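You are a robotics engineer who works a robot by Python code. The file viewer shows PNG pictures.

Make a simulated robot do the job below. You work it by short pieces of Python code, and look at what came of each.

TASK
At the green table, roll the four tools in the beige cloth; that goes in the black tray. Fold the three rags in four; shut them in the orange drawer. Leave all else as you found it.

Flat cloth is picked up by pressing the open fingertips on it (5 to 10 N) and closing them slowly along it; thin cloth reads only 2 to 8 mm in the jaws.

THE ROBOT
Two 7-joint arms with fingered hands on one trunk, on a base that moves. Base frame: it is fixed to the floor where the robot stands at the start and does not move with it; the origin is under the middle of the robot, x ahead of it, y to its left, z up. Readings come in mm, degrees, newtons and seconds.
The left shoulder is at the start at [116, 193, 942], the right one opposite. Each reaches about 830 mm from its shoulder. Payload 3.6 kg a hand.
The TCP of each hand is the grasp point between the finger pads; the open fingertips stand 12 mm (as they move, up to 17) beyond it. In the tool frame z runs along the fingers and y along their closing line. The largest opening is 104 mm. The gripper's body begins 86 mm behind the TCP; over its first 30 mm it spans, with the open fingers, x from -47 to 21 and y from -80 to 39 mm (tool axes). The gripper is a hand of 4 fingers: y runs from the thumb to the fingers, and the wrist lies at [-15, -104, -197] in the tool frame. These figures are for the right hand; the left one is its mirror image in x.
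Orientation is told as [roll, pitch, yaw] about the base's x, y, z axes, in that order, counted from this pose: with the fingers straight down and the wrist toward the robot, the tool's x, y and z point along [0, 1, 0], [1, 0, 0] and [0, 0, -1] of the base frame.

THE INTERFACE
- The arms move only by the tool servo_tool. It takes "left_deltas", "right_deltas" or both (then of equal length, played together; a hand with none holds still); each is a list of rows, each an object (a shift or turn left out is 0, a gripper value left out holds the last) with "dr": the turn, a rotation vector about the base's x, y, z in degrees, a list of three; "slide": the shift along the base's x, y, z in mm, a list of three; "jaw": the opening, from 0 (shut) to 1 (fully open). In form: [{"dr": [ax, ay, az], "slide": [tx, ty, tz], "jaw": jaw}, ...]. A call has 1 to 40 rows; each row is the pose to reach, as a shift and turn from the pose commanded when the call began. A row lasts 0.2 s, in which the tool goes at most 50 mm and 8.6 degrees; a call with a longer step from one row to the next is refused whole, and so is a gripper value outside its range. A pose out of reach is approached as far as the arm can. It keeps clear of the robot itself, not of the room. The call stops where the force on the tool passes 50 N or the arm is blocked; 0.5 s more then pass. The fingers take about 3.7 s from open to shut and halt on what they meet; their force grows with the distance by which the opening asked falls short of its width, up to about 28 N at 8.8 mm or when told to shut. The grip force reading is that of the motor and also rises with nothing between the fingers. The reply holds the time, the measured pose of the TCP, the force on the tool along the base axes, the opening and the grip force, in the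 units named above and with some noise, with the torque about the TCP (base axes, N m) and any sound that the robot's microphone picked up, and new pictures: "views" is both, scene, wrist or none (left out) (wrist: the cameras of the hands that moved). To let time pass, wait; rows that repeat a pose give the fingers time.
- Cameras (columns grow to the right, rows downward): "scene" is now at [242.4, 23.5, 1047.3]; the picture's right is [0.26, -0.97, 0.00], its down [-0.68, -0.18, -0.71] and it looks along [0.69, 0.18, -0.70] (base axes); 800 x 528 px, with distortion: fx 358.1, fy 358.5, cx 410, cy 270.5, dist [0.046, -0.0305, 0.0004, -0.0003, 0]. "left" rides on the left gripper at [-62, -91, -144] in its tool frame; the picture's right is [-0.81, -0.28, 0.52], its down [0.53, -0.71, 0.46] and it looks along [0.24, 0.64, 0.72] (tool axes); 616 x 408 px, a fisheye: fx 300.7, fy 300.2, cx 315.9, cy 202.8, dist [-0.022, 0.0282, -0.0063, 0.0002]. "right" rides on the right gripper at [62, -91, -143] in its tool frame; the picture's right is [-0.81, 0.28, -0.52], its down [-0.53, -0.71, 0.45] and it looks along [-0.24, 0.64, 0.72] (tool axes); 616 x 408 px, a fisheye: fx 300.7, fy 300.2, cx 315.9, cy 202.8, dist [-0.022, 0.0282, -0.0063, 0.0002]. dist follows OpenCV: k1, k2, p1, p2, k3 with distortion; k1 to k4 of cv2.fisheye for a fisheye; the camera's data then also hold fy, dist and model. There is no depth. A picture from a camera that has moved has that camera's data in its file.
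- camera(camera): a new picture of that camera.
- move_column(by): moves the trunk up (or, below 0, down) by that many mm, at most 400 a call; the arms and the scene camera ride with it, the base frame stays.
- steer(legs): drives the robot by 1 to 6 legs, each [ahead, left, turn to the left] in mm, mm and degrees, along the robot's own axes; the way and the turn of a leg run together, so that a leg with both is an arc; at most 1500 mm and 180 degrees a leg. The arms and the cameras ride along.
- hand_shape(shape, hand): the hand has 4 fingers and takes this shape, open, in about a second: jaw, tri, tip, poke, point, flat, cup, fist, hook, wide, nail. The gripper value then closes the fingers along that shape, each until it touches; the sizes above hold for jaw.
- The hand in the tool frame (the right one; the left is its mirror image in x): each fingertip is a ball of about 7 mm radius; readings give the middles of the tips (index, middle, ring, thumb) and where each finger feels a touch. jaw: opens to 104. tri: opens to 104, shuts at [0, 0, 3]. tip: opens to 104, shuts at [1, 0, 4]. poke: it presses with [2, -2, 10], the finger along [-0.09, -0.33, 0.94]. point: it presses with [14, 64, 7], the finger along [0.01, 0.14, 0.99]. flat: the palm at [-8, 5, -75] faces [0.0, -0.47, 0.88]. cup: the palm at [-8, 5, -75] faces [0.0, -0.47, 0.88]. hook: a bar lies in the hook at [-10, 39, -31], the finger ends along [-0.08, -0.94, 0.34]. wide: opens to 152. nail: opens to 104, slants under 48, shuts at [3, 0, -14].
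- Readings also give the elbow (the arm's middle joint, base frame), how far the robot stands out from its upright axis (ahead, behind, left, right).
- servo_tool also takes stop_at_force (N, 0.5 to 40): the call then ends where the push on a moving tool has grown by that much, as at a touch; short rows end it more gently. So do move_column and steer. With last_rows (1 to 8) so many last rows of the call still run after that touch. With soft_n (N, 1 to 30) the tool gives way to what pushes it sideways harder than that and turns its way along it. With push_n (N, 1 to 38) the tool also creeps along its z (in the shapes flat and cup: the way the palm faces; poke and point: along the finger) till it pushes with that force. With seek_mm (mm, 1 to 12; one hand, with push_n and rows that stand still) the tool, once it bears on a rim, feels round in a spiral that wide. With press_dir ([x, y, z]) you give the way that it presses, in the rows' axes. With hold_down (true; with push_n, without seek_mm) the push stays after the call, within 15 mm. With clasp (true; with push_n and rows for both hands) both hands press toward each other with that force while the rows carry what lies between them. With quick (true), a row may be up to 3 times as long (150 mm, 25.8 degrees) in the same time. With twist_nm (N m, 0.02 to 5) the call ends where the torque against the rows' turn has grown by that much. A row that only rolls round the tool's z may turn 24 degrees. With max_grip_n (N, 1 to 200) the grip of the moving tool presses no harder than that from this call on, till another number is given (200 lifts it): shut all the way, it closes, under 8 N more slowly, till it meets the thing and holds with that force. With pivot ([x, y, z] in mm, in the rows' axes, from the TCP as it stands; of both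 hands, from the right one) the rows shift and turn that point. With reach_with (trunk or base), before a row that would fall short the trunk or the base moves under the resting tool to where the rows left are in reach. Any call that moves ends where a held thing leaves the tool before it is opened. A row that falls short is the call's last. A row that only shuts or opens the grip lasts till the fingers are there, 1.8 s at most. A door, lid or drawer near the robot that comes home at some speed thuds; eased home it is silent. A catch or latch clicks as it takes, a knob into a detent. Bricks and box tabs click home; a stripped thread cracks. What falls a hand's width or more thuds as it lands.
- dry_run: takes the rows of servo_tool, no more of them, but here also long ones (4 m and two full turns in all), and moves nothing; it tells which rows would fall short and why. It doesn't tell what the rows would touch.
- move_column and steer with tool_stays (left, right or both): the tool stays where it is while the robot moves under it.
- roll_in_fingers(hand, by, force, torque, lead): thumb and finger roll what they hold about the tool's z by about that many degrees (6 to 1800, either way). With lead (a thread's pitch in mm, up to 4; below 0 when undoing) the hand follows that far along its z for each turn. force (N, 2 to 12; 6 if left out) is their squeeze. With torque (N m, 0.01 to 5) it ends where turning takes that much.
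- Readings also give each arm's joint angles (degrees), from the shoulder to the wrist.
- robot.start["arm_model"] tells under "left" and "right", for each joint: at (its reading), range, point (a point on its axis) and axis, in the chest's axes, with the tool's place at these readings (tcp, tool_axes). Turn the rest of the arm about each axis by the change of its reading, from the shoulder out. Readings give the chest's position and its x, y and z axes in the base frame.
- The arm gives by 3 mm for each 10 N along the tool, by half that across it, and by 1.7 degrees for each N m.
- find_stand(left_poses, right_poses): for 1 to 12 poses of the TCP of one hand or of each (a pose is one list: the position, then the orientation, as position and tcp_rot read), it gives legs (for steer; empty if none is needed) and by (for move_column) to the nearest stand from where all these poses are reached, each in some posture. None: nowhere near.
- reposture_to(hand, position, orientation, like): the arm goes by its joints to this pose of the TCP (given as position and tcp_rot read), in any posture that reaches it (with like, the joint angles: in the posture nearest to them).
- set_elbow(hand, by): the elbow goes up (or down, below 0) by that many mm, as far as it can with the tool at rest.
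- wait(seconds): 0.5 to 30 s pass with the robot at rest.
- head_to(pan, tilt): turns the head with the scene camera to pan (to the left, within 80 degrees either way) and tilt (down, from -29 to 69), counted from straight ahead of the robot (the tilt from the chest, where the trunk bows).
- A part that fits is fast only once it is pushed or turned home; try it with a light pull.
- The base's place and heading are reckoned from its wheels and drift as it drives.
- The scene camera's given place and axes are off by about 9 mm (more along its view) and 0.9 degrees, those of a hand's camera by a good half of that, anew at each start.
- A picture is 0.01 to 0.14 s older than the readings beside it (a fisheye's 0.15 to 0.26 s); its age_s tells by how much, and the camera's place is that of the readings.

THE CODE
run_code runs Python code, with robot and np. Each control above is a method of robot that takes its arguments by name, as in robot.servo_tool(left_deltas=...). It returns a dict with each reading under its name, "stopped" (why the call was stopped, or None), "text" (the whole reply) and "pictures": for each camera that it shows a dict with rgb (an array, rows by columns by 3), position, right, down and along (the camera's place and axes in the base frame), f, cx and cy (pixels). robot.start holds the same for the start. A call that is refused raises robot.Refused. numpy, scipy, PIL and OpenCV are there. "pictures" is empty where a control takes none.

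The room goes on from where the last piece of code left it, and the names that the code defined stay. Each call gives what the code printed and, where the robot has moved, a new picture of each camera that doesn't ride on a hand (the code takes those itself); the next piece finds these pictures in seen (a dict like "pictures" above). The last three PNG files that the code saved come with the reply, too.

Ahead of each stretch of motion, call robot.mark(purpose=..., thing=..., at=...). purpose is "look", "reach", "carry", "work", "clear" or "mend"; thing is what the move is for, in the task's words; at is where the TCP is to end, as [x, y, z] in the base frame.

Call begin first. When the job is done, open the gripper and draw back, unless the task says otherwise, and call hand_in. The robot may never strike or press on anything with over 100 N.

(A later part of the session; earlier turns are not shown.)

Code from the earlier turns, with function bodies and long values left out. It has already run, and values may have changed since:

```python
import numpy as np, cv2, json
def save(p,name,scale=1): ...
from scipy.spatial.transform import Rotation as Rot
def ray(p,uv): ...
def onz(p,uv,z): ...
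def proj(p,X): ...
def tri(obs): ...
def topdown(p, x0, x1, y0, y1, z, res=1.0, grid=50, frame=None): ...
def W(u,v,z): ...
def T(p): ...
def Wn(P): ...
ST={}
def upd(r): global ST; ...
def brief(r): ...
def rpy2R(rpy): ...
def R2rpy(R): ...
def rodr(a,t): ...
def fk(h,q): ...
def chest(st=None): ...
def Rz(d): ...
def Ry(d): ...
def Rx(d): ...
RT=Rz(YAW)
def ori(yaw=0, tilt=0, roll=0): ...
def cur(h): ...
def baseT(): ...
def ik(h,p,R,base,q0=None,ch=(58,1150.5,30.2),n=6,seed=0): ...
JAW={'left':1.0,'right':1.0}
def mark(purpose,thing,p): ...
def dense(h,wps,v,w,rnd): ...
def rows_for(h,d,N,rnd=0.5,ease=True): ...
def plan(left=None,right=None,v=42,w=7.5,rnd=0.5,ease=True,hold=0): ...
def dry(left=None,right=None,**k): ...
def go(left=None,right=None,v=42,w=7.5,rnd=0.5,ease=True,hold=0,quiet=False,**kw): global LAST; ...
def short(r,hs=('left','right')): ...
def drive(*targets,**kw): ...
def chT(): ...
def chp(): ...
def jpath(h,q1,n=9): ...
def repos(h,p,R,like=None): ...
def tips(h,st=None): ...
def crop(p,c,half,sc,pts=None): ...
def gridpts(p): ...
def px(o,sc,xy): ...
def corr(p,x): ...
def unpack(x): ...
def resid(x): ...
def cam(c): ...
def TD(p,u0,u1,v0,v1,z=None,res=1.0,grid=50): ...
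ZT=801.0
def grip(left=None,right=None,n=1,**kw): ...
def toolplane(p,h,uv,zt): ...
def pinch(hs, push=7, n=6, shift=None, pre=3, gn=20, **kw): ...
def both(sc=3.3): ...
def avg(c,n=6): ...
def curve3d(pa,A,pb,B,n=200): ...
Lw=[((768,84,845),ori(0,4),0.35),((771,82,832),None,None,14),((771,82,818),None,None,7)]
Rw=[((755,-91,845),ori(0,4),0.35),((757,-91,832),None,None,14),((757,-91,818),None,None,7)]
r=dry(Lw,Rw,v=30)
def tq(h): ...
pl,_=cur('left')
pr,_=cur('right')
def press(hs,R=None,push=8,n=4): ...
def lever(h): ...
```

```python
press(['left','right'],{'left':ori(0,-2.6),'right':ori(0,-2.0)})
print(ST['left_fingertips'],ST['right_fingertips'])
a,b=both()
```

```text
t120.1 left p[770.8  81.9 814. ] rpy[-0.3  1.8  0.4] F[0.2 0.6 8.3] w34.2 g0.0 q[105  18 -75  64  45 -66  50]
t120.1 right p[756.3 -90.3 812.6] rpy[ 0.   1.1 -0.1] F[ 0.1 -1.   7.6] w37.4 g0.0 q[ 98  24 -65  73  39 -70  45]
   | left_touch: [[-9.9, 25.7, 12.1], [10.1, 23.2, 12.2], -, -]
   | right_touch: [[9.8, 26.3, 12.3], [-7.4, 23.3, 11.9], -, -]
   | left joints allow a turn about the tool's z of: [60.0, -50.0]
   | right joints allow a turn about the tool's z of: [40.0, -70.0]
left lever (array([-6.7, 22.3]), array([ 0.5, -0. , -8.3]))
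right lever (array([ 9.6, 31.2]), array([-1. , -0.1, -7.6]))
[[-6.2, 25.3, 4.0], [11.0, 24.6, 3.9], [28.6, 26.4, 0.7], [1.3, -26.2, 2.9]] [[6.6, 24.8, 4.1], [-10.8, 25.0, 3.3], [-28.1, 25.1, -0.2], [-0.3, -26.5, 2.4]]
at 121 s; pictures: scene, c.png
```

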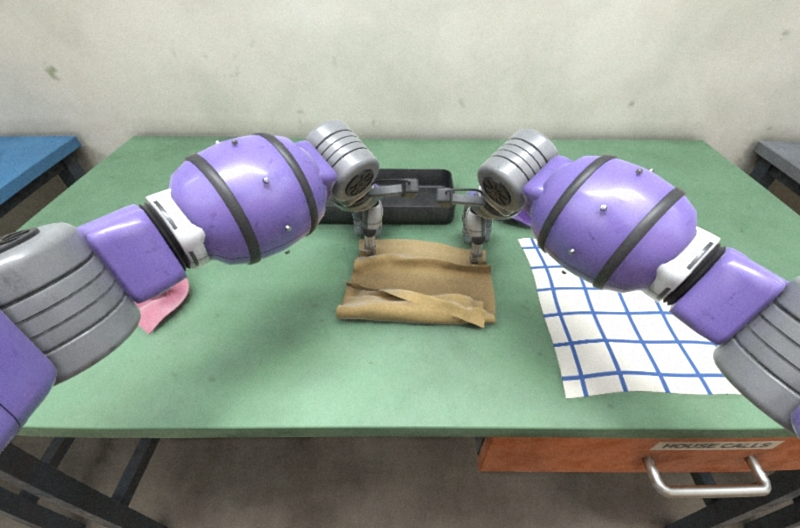

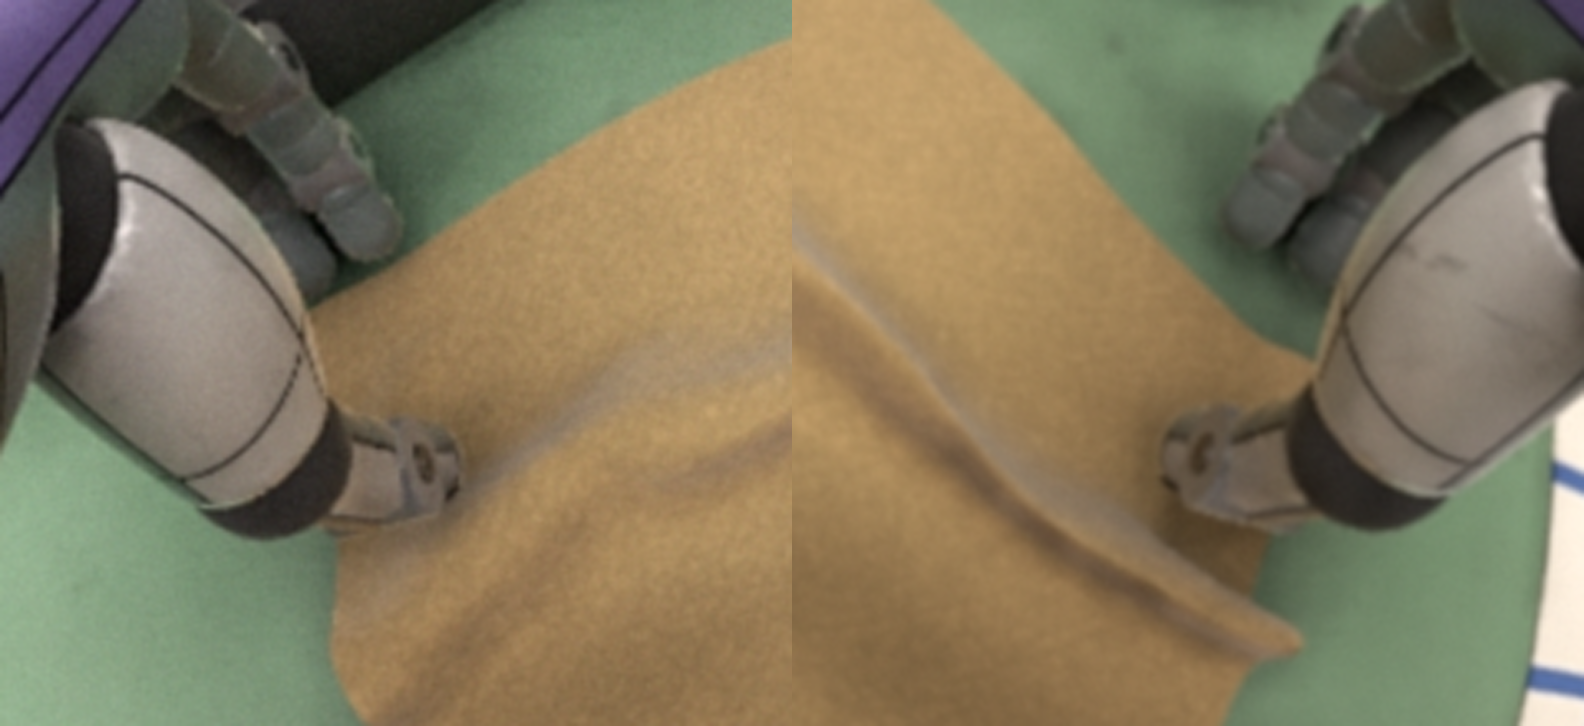

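```python
def pinch2(hs,R=None,push=6,n=8,shift=None,pre=2,gn=12,**kw):
    a={}
    for h in hs:
        s_=np.array((shift or {}).get(h,(0,0,0)),float); j0=JAW[h]
        p,R0_=cur(h); dr=[float(x) for x in np.degrees(RT@Rot.from_matrix((R[h] if R else R0_)@R0_.T).as_rotvec())]
        a[h+'_deltas']=[{'jaw':float(j0),'dr':dr} for _ in range(pre)]+[{'dr':dr,'slide':[float(x) for x in RT@s_*(i+1)/n],'jaw':float(j0*(1-(i+1)/n))} for i in range(n)]
        a[h+'_deltas']+=[dict(a[h+'_deltas'][-1]) for _ in range(2)]
    r=upd(robot.servo_tool(**a,push_n=push,max_grip_n=gn,**kw))
    for h in hs: JAW[h]=0.0
    short(r,hs)
    for h in hs: print(h,'tips',r[h+'_fingertips'])
    return r
mark('work','beige cloth',(779,82,812))
pinch2(['left','right'],{'left':ori(0,-0.2),'right':ori(0,0.2)},shift={'left':(6,0,0),'right':(4,0,0)})
a,b=both()
```

```text
t122.1 left p[772.2  82.4 813.5] rpy[ 0.3  0.4 -0.1] F[0.4 0.1 1. ] w30.6 g0.1 q[104  18 -75  66  43 -66  51]
t122.1 right p[756.9 -89.8 812.8] rpy[-0.1  0.2  0. ] F[-0.5 -0.2  1.5] w29.5 g0.0 q[ 97  24 -65  74  38 -70  46]
   | left_touch: [[-9.9, 24.5, 11.8], -, -, -]
   | right_touch: [[10.2, 23.9, 11.7], -, -, -]
   | left joints allow a turn about the tool's z of: [60.0, -60.0]
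   | right joints allow a turn about the tool's z of: [40.0, -70.0]
   | stopped in row 3 (right hand): the held thing left the tool; the commanded pose is now the measured one
   stopped: stopped in row 3 (right hand): the held thing left the tool; the commanded pose is now the measured one
left tips [[-5.3, 22.3, 4.6], [11.2, 23.1, 4.7], [28.3, 24.3, 0.1], [-0.3, -24.4, 3.0]]
right tips [[5.9, 22.6, 4.4], [-11.1, 22.8, 3.9], [-28.2, 24.2, 1.1], [-0.3, -22.8, 2.8]]
at 122 s; pictures: scene, c.png
```

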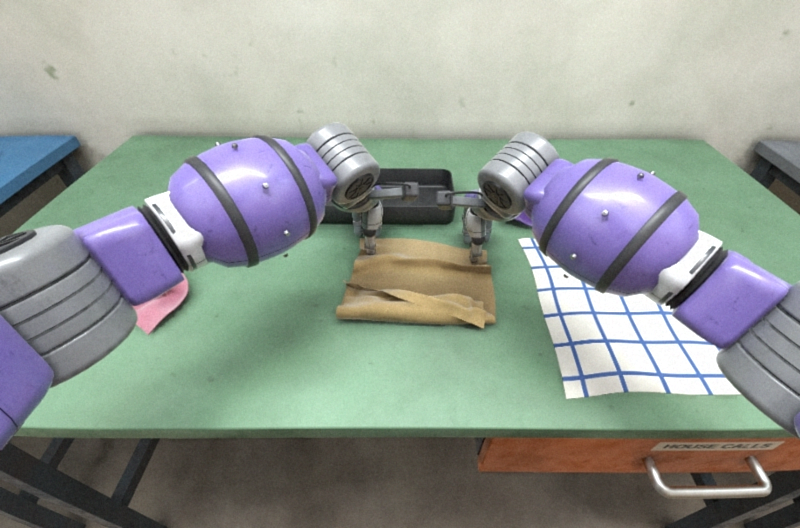

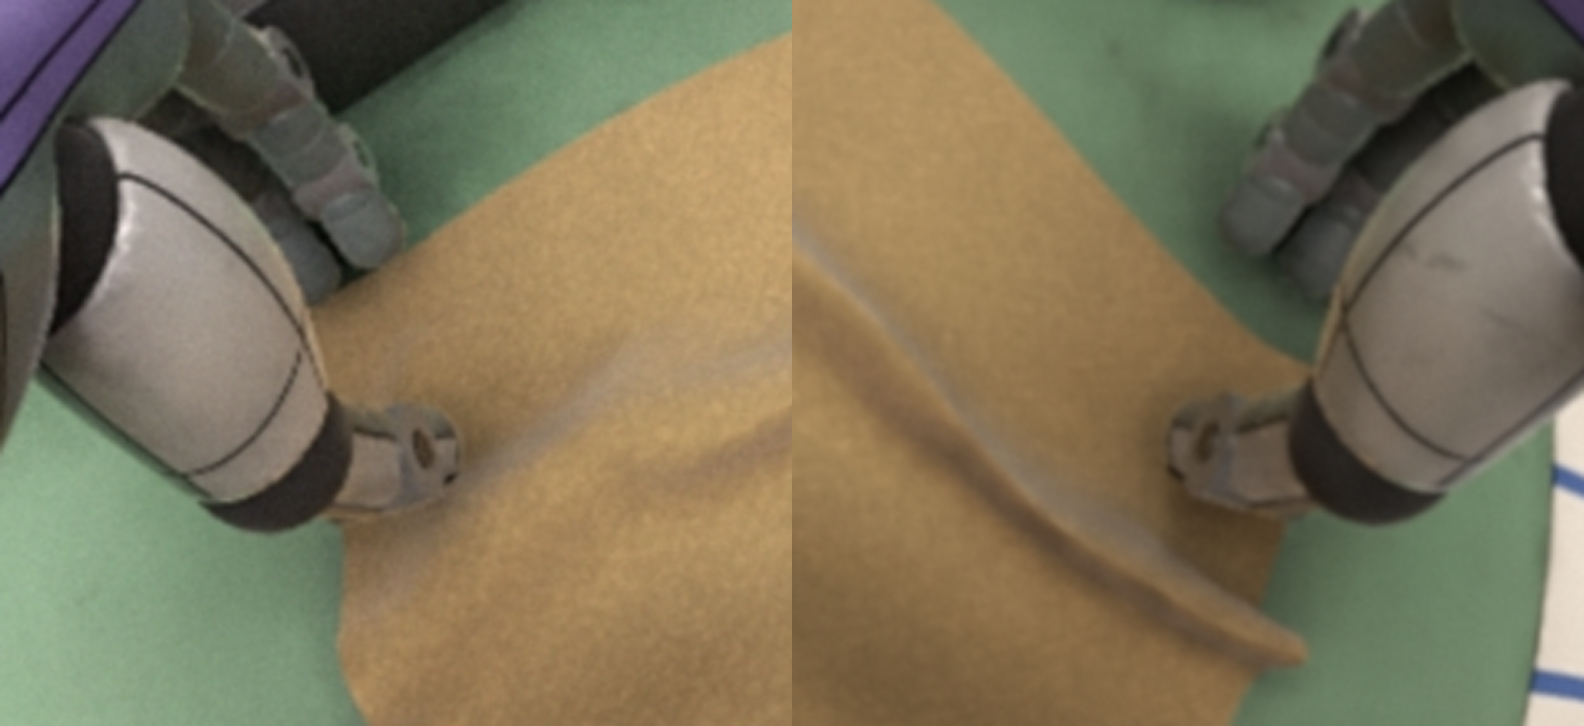

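```python
JAW['left']=0.29;JAW['right']=0.29
pinch2(['left','right'],shift={'left':(5,0,0),'right':(3,0,0)},n=7)
a,b=both()
```

```text
t127.5 left p[777.2  82.1 812. ] rpy[ 0.4  0.3 -0.1] F[-0.   0.8  6.6] w3.6 g12.2 q[104  17 -75  63  43 -65  50]
t127.5 right p[760.9 -89.7 811.8] rpy[ 0.   0.  -0.1] F[0.8 0.4 4.4] w2.9 g12.2 q[ 97  24 -64  72  38 -69  45]
   | left joints allow a turn about the tool's z of: [60.0, -50.0]
   | right joints allow a turn about the tool's z of: [40.0, -70.0]
left tips [[-6.2, 5.7, 2.9], [11.6, 6.1, 2.9], [28.0, 4.3, 0.0], [-0.7, -1.6, 0.6]]
right tips [[5.8, 7.8, 2.9], [-11.2, 7.2, 2.1], [-27.9, 3.5, 0.1], [0.1, 0.0, -0.1]]
at 128 s; pictures: scene, c.png
```

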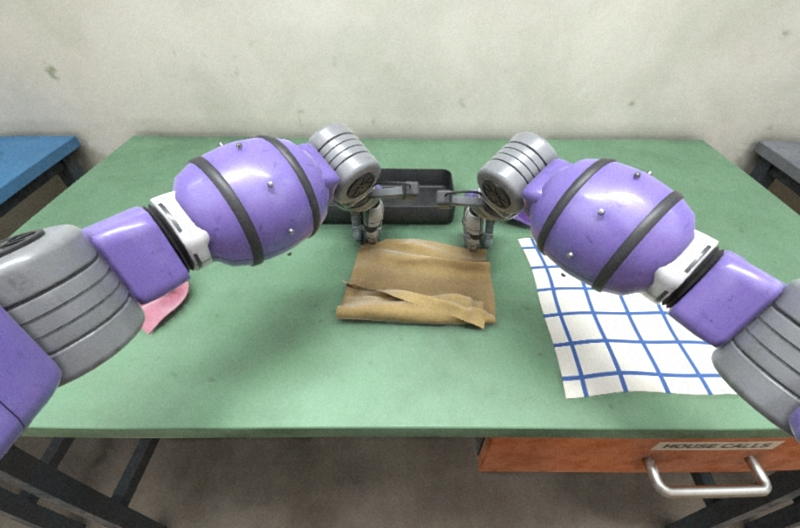

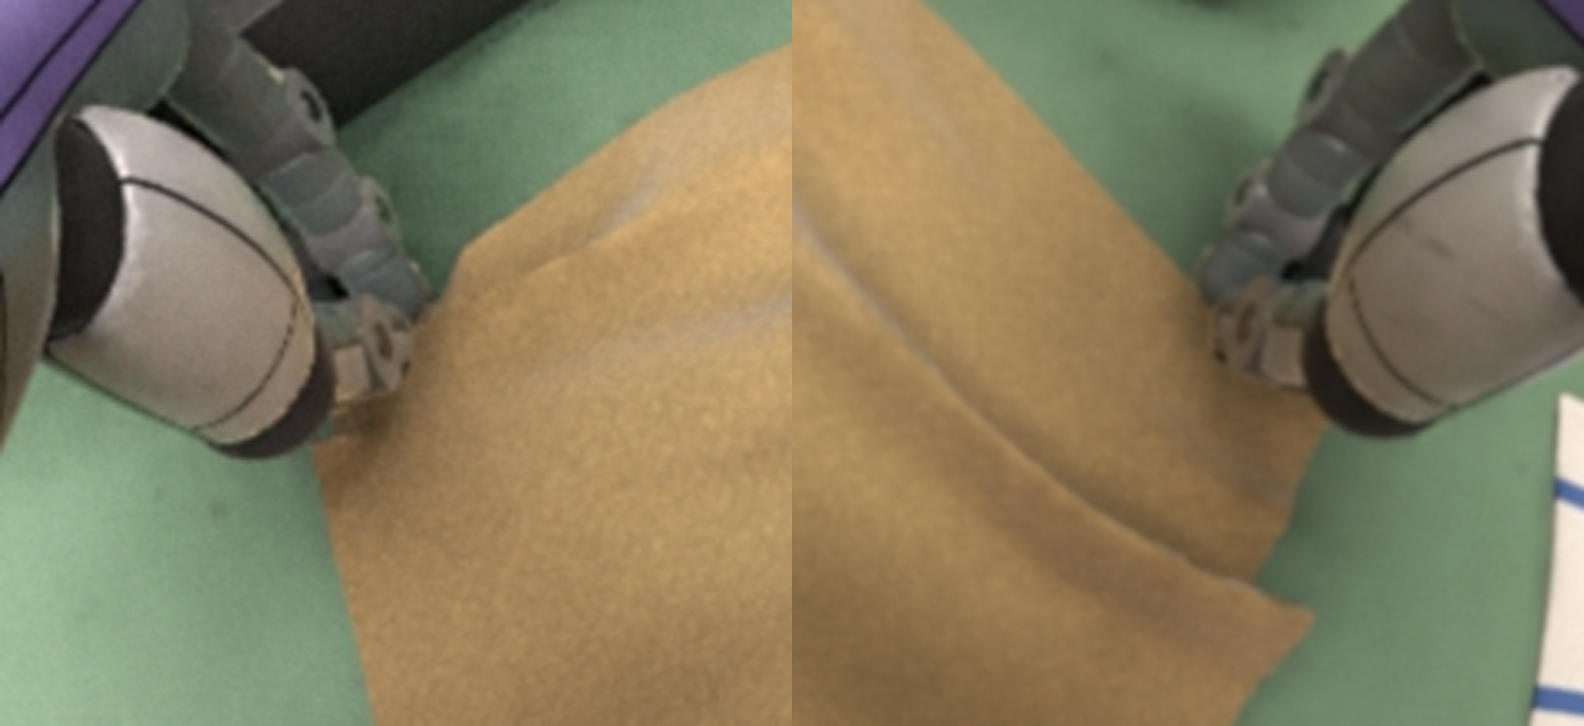

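```python
pl,_=cur('left');pr,_=cur('right')
go([(pl+[-3,0,24],None,None)],[(pr+[-3,0,24],None,None)],v=4,ease=False)
print(ST['left_fingertips'],ST['right_fingertips'])
a,b=cam('left'),cam('right');save(a,'l.png',2);save(b,'r.png',2)
```

```text
t128.4 left p[776.5  82.8 816.2] rpy[ 0.4  0.5 -0.1] F[0.2 0.2 0.5] w2.9 g12.0 q[105  18 -75  64  44 -66  50]
t128.4 right p[759.6 -89.8 816.2] rpy[-0.1  0.3 -0. ] F[-0.4  0.  -0.1] w0.0 g0.1 q[ 98  24 -64  73  38 -70  45]
   | left joints allow a turn about the tool's z of: [60.0, -50.0]
   | right joints allow a turn about the tool's z of: [40.0, -70.0]
   | stopped in row 3 (right hand): the held thing left the tool; the commanded pose is now the measured one
   stopped: stopped in row 3 (right hand): the held thing left the tool; the commanded pose is now the measured one
[[-5.6, 6.8, 3.8], [10.9, 5.1, 1.8], [28.0, 4.3, 0.0], [0.5, 0.4, 0.5]] [[5.9, 8.2, 4.9], [-11.2, 6.7, 4.6], [-28.2, 0.6, 1.0], [-0.3, -3.4, 3.2]]
at 130 s; pictures: scene, l.png, r.png
```

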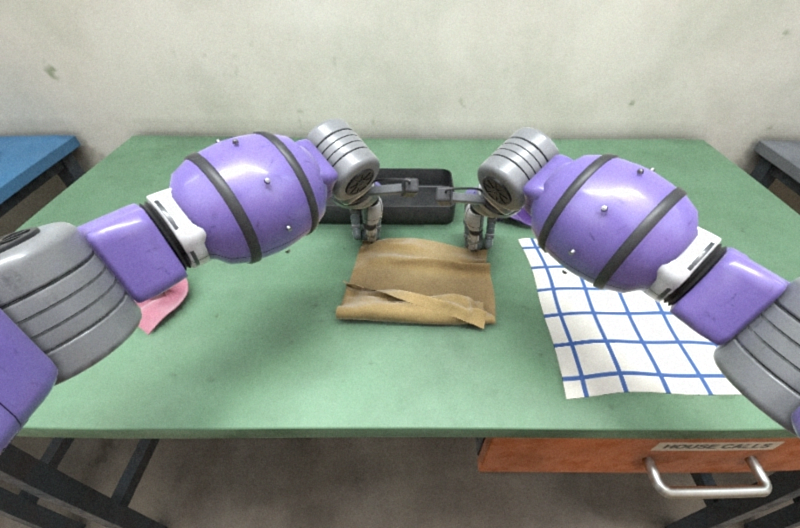

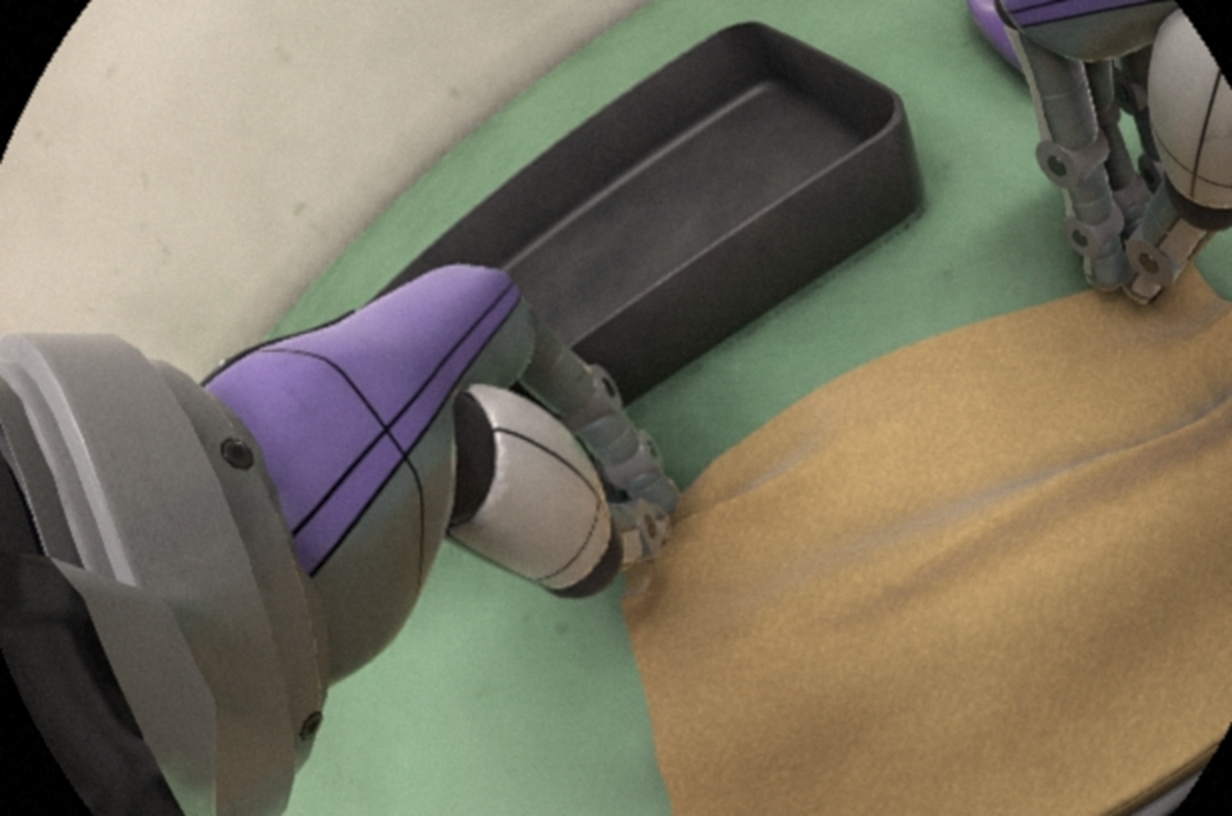

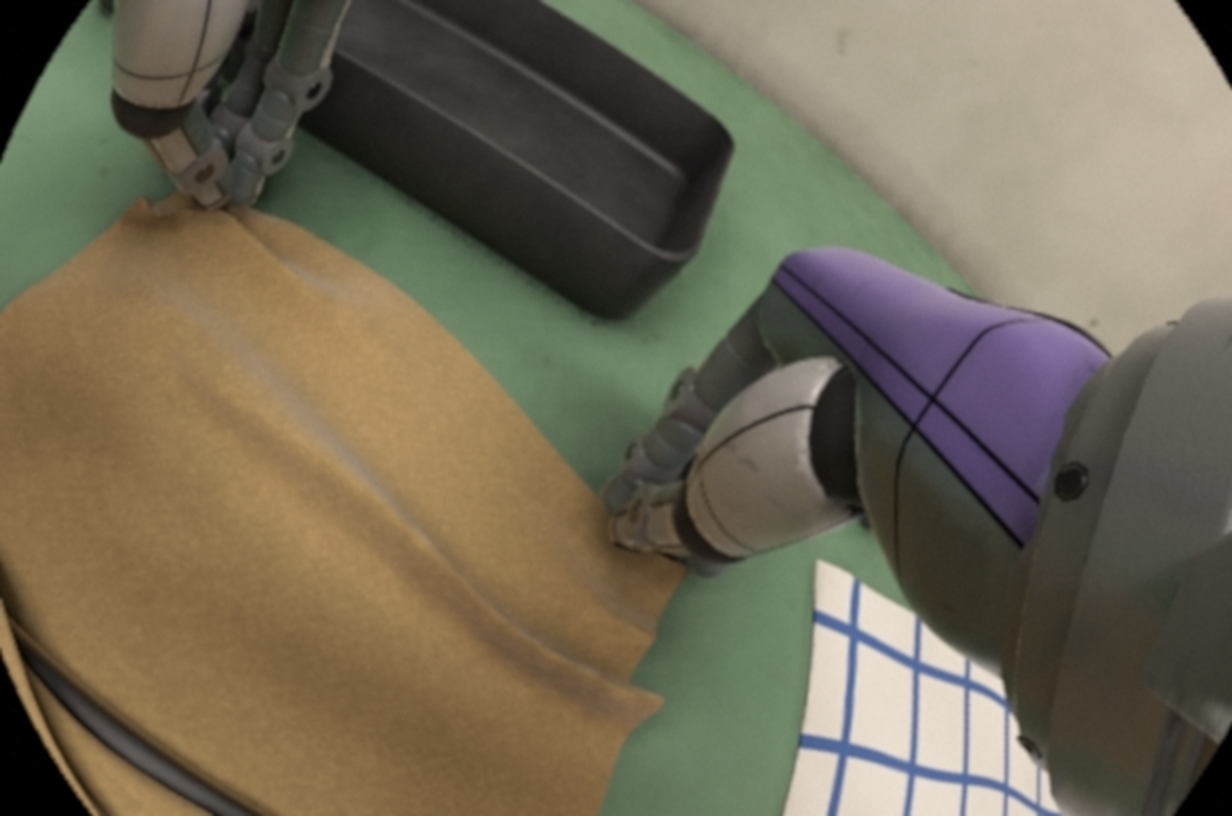

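```python
pl,_=cur('left');pr,_=cur('right')
go([(pl+[-4,0,22],None,None)],[(pr+[0,0,22],None,0.4)],v=4,ease=False)
print(ST['left_fingertips'],ST['right_fingertips'])
a,b=cam('left'),cam('right');save(a,'l.png',2);save(b,'r.png',2)
```

```text
t133.7 left p[775.1  82.9 825.7] rpy[ 0.4  0.5 -0.1] F[ 0.1 -0.   0.2] w0.0 g0.2 q[105  18 -74  65  44 -67  50]
t133.7 right p[759.6 -89.8 825.3] rpy[-0.1  0.2  0. ] F[-0.2  0.1 -0.3] w8.3 g0.1 q[ 98  24 -64  74  39 -71  45]
   | left joints allow a turn about the tool's z of: [60.0, -60.0]
   | right joints allow a turn about the tool's z of: [40.0, -70.0]
   | stopped in row 3 (left hand): the held thing left the tool; the commanded pose is now the measured one
   stopped: stopped in row 3 (left hand): the held thing left the tool; the commanded pose is now the measured one
[[-6.0, 6.8, 5.3], [11.3, 4.9, 3.9], [28.0, 2.5, -0.5], [1.5, -4.9, 1.3]] [[5.2, 12.3, 4.7], [-10.7, 11.7, 3.5], [-26.8, 10.0, -0.9], [0.3, -12.1, 3.2]]
at 135 s; pictures: scene, l.png, r.png
```

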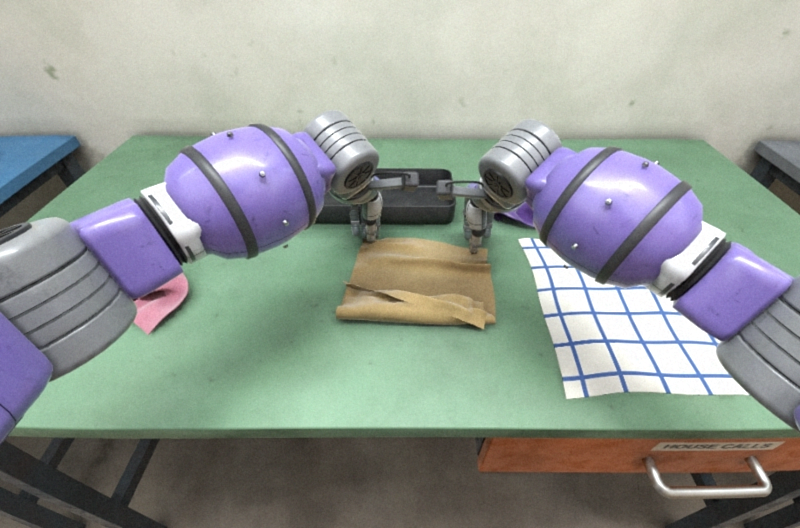

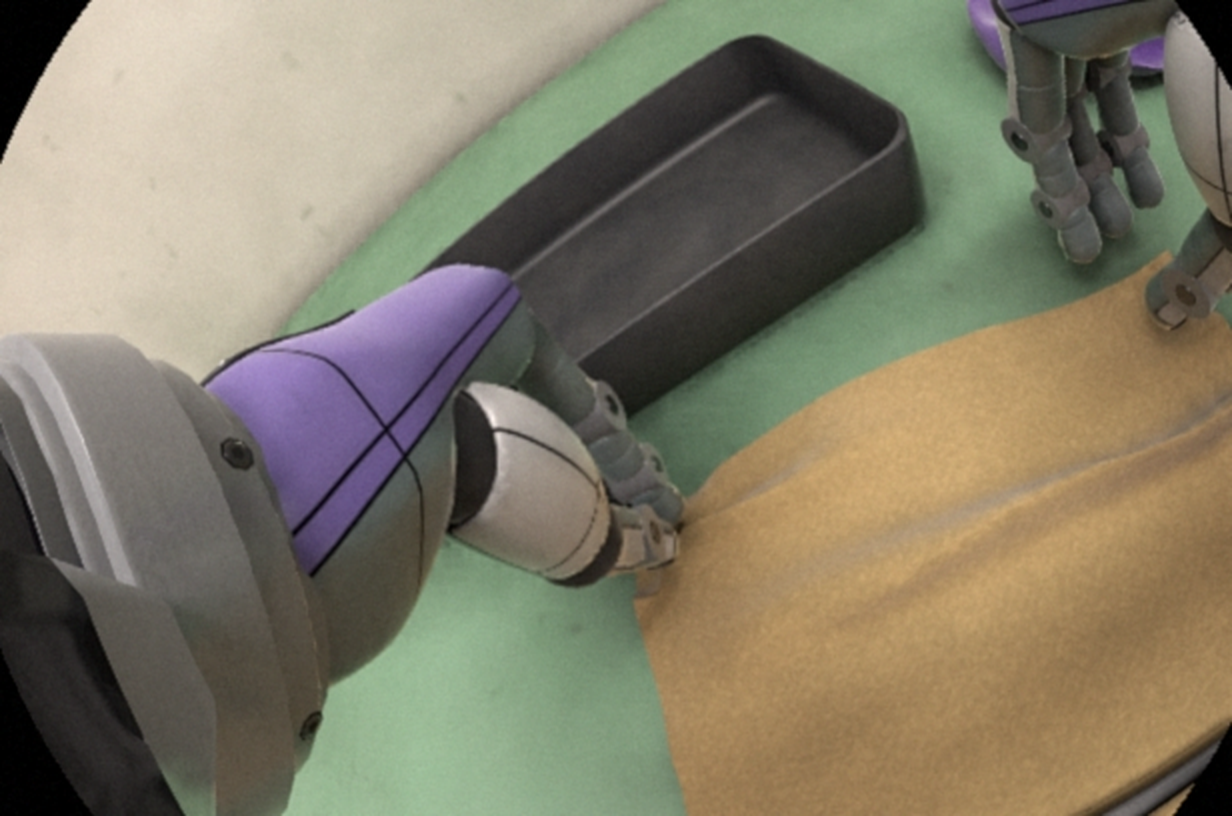

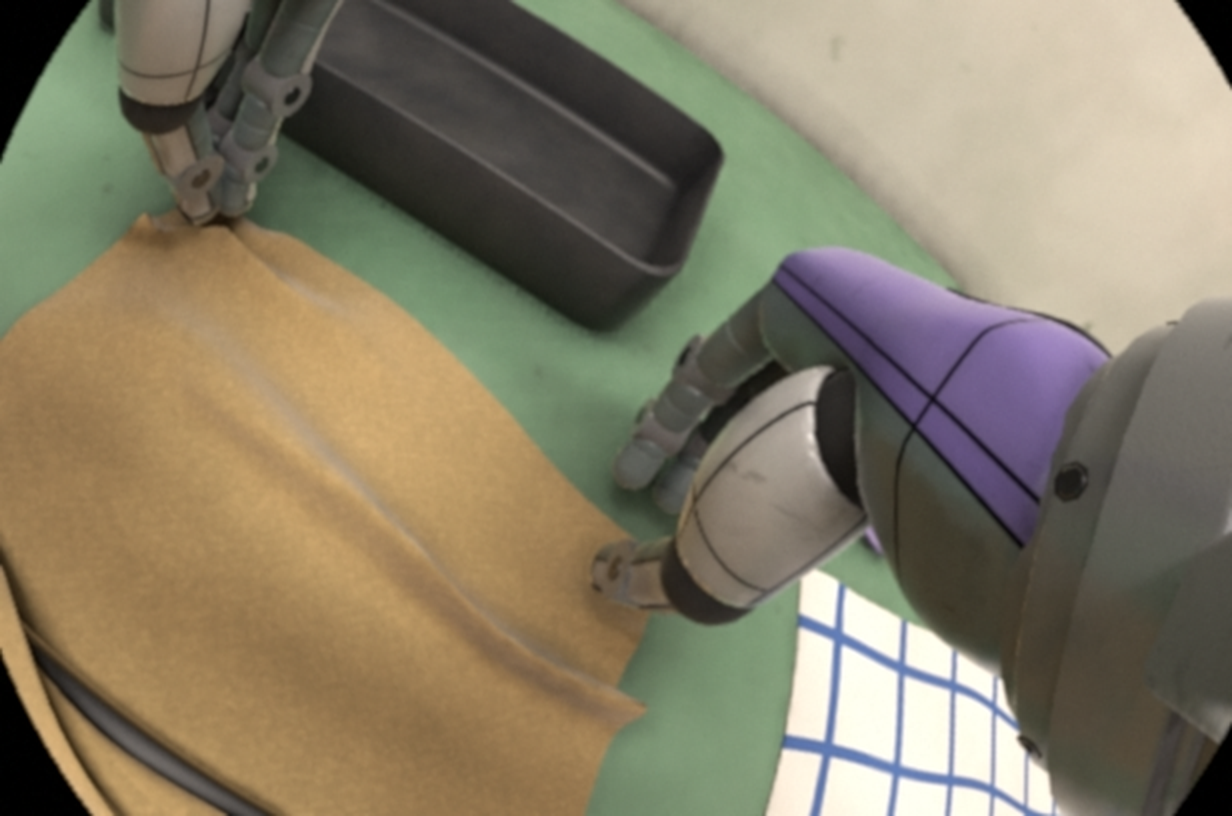

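```python
s_=avg('scene');a=avg('left',3);b=avg('right',3)
save(np.hstack([TD(a,580,840,-140,140,ZT+3,0.38,25),TD(b,580,840,-140,140,ZT+3,0.38,25)]),'t0.png')
save(crop(s_,(415,280),(100,60),7)[0],'c.png')
r=upd(robot.wait(seconds=0.5));short(r);print(r['right_fingertips'])
```

```text
t145.8 left p[775.   82.9 825.7] rpy[ 0.4  0.5 -0.1] F[ 0.2 -0.2  0.1] w0.0 g3.1 q[105  18 -74  65  44 -67  50]
t145.8 right p[759.6 -89.8 825.1] rpy[-0.1  0.3 -0. ] F[-0.2  0.2 -0.2] w20.2 g0.1 q[ 98  24 -64  74  39 -71  45]
[[5.3, 17.1, 4.3], [-10.6, 17.9, 3.7], [-26.6, 17.5, -0.3], [0.0, -17.7, 2.7]]
at 146 s; pictures: scene, t0.png, c.png
```

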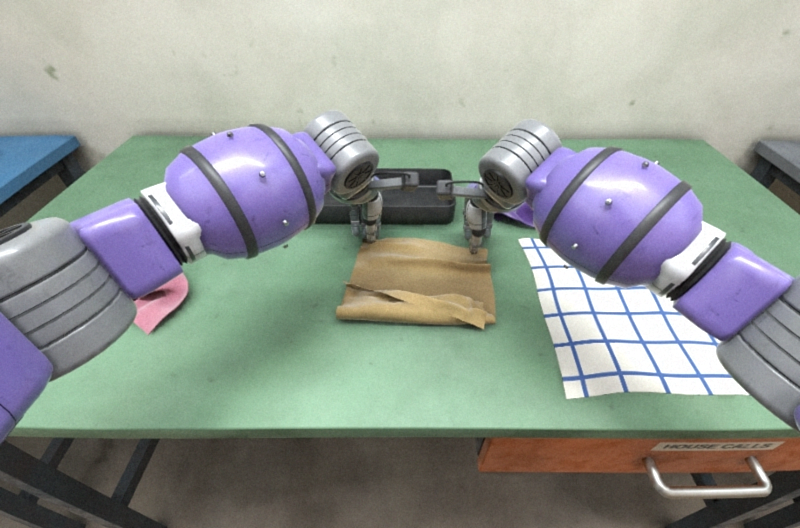

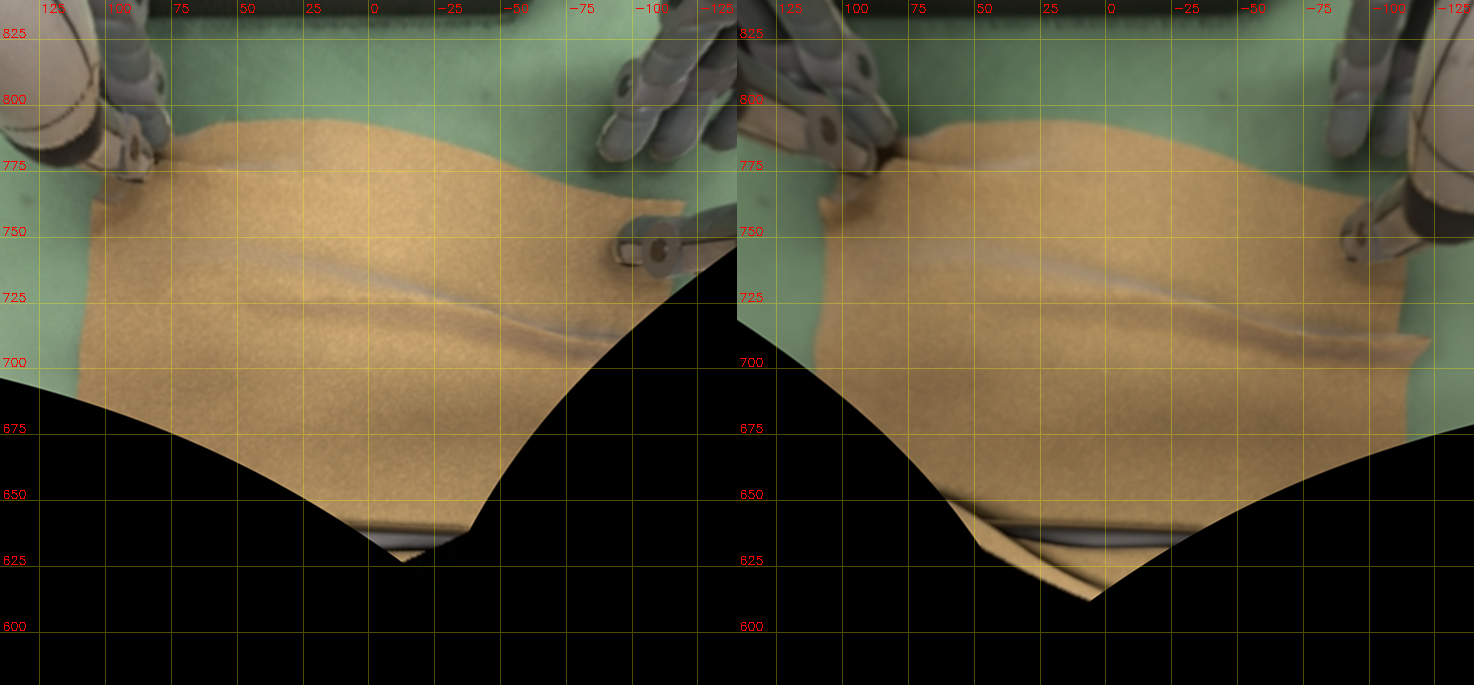

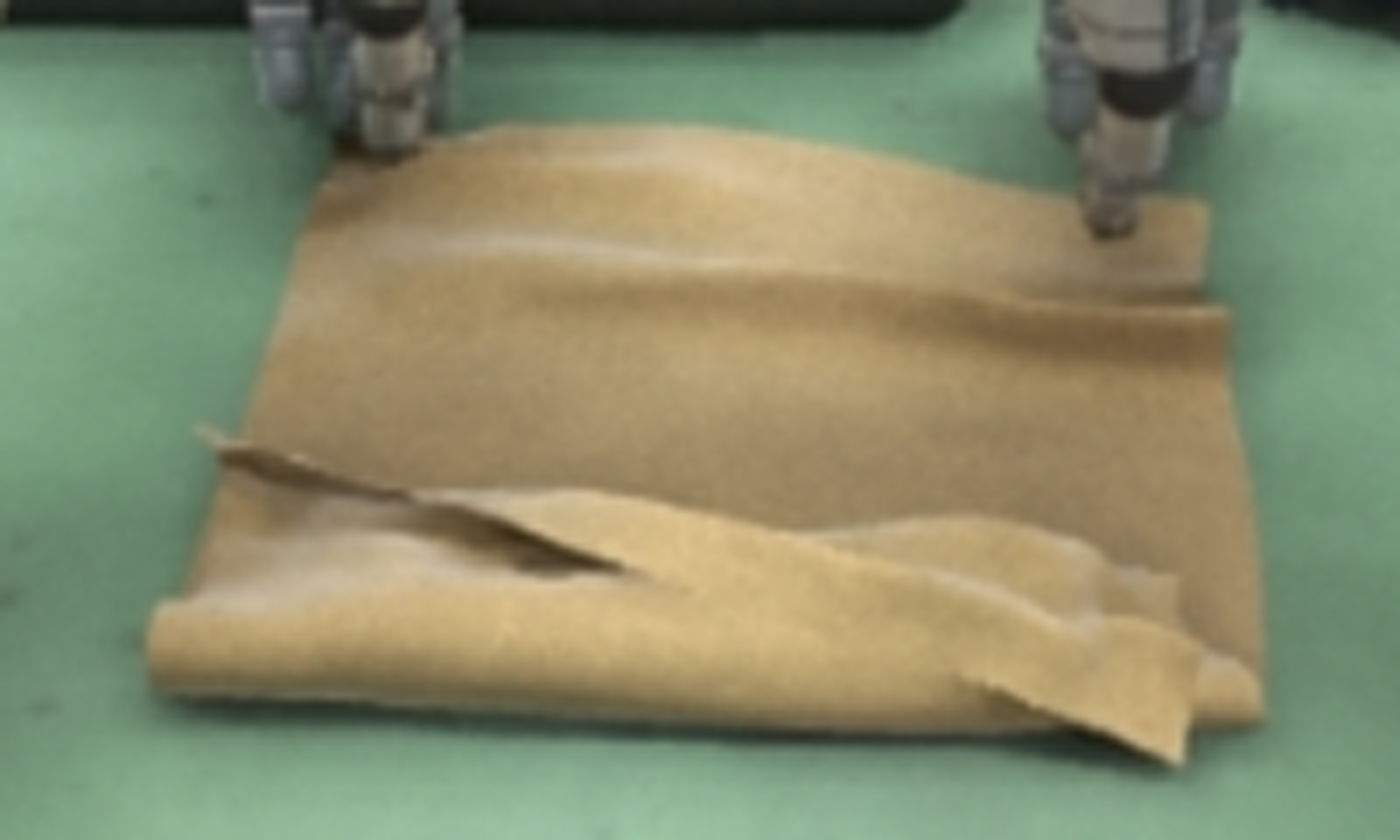

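```python
mark('mend','beige cloth',(748,80,815))
go([((748,80,838),ori(0,0),0.58)],[((724,-90,845),ori(0,0),0.58)],v=12)
r=upd(robot.hand_shape(shape='tip',hand='right'));JAW['right']=1.0;print(r['right_fingertips'],r['right_width'])
go([((748,80,817),None,0.58)],[((724,-90,835),None,0.54),((724,-90,817),None,0.54,7)],v=12,hold=3)
print(ST['left_fingertips'],ST['right_fingertips'])
press(['left','right'],push=8)
a,b=both()
```

```text
t148.5 left p[748.3  79.7 838. ] rpy[-0.2 -0.2 -0.1] F[ 0.2 -0.2  0.1] w50.4 g0.1 q[104  22 -74  76  42 -72  55]
t148.5 right p[723.8 -90.  844.7] rpy[-0.1  0.1  0. ] F[ 0.1  0.1 -0.2] w58.0 g0.0 q[ 97  29 -63  87  38 -78  50]
   | left joints allow a turn about the tool's z of: [80.0, -70.0]
   | right joints allow a turn about the tool's z of: [50.0, -90.0]
[[-0.2, 55.1, 3.0], [-9.1, -3.3, -44.1], [-24.7, -7.9, -50.0], [0.1, -59.3, 1.7]] 95.0
t152.0 left p[747.6  79.9 817. ] rpy[-0.1 -0.2 -0.1] F[0.2 0.  0.3] w59.0 g0.0 q[102  22 -74  76  40 -70  55]
t152.0 right p[724.2 -89.8 817.6] rpy[-0.1  0.1  0. ] F[ 0.1 -0.4 -0.1] w55.8 g0.0 q[ 94  28 -63  85  36 -75  50]
   | left joints allow a turn about the tool's z of: [80.0, -70.0]
   | right joints allow a turn about the tool's z of: [40.0, -90.0]
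[[-6.1, 37.0, 3.9], [11.1, 36.5, 3.7], [28.1, 36.8, 0.1], [1.0, -38.0, 2.6]] [[0.0, 34.8, 4.0], [-9.1, -4.0, -47.4], [-25.5, -6.3, -55.3], [-0.8, -35.8, 2.8]]
t153.3 left p[748.   79.9 813. ] rpy[-0.2 -0.6 -0.1] F[-0.1  0.5  7.2] w59.0 g0.2 q[102  22 -74  75  40 -69  55]
t153.3 right p[724.7 -89.4 812.4] rpy[ 0.1 -0.2  0. ] F[ 0.1 -0.6  9.3] w56.5 g0.0 q[ 94  28 -63  85  36 -74  50]
   | right_touch: [-, -, -, [2.9, -40.5, 12.1]]
   | left joints allow a turn about the tool's z of: [80.0, -70.0]
   | right joints allow a turn about the tool's z of: [40.0, -90.0]
left lever (array([2.7, 2.9]), array([ 0.5, -0.1, -7.2]))
right lever (array([ -2.8, -27.8]), array([-0.6,  0.1, -9.3]))
at 153 s; pictures: scene, c.png
```

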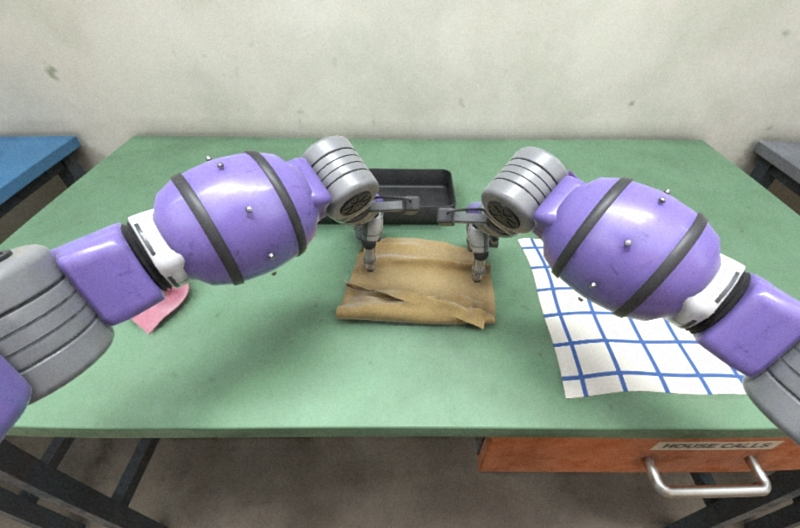

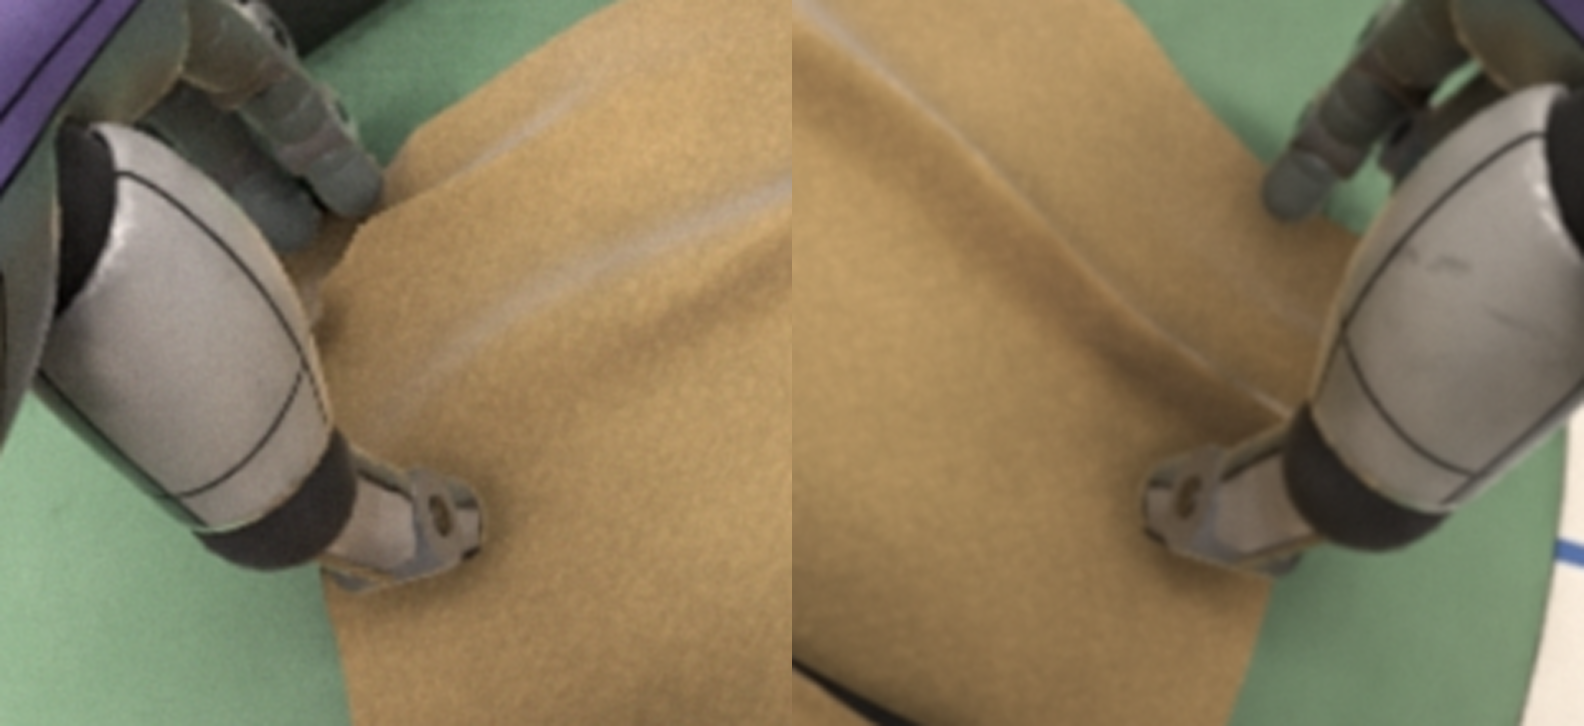

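```python
def closeto(hs,j1,R=None,push=8,n=8,shift=None,pre=0,post=1,gn=12,**kw):
    a={}
    for h in hs:
        s_=np.array((shift or {}).get(h,(0,0,0)),float); j0=JAW[h]; j=j1[h] if isinstance(j1,dict) else j1
        p,R0_=cur(h); dr=[float(x) for x in np.degrees(RT@Rot.from_matrix((R[h] if R and h in R else R0_)@R0_.T).as_rotvec())]
        a[h+'_deltas']=[{'jaw':float(j0),'dr':dr} for _ in range(pre)]+[{'dr':dr,'slide':[float(x) for x in RT@s_*(i+1)/n],'jaw':float(j0+(j-j0)*(i+1)/n)} for i in range(n)]
        a[h+'_deltas']+=[dict(a[h+'_deltas'][-1]) for _ in range(post)]
    r=upd(robot.servo_tool(**a,push_n=push,max_grip_n=gn,**kw))
    for h in hs: JAW[h]=a[h+'_deltas'][-1]['jaw'] if not r['stopped'] else r[h+'_width']/104
    short(r,hs)
    for h in hs: print(h,'tips',r[h+'_fingertips'],'lever',lever(h))
    return r
mark('work','beige cloth',(724,80,812))
closeto(['left','right'],0.25,{'right':ori(0,-0.5)},n=8,shift={'left':(-13,0,0),'right':(-12,0,0)})
a,b=cam('left'),cam('right');save(a,'l.png',2);save(b,'r.png',2)
```

```text
t155.6 left p[736.1  80.3 811.4] rpy[-0.2 -0.8 -0.1] F[1.5 0.2 8.9] w22.3 g2.6 q[101  24 -74  79  38 -70  57]
t155.6 right p[711.3 -89.2 810.2] rpy[-0.1  0.6  0. ] F[-0.1 -0.4  4.5] w19.4 g3.7 q[ 93  30 -63  88  36 -76  51]
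   | left joints allow a turn about the tool's z of: [80.0, -70.0]
   | right joints allow a turn about the tool's z of: [40.0, -90.0]
left tips [[-5.6, 14.5, 2.1], [10.5, 16.9, 2.2], [27.7, 15.0, 0.1], [-0.5, -9.0, -0.6]] lever (array([2.3, 7.4]), array([ 0.2,  1.6, -8.9]))
right tips [[2.1, 8.3, 1.4], [-7.9, -3.9, -52.7], [-25.3, -6.8, -60.5], [0.9, -7.1, -0.7]] lever (array([3.5, 6.2]), array([-0.4, -0.2, -4.5]))
at 156 s; pictures: scene, l.png, r.png
```

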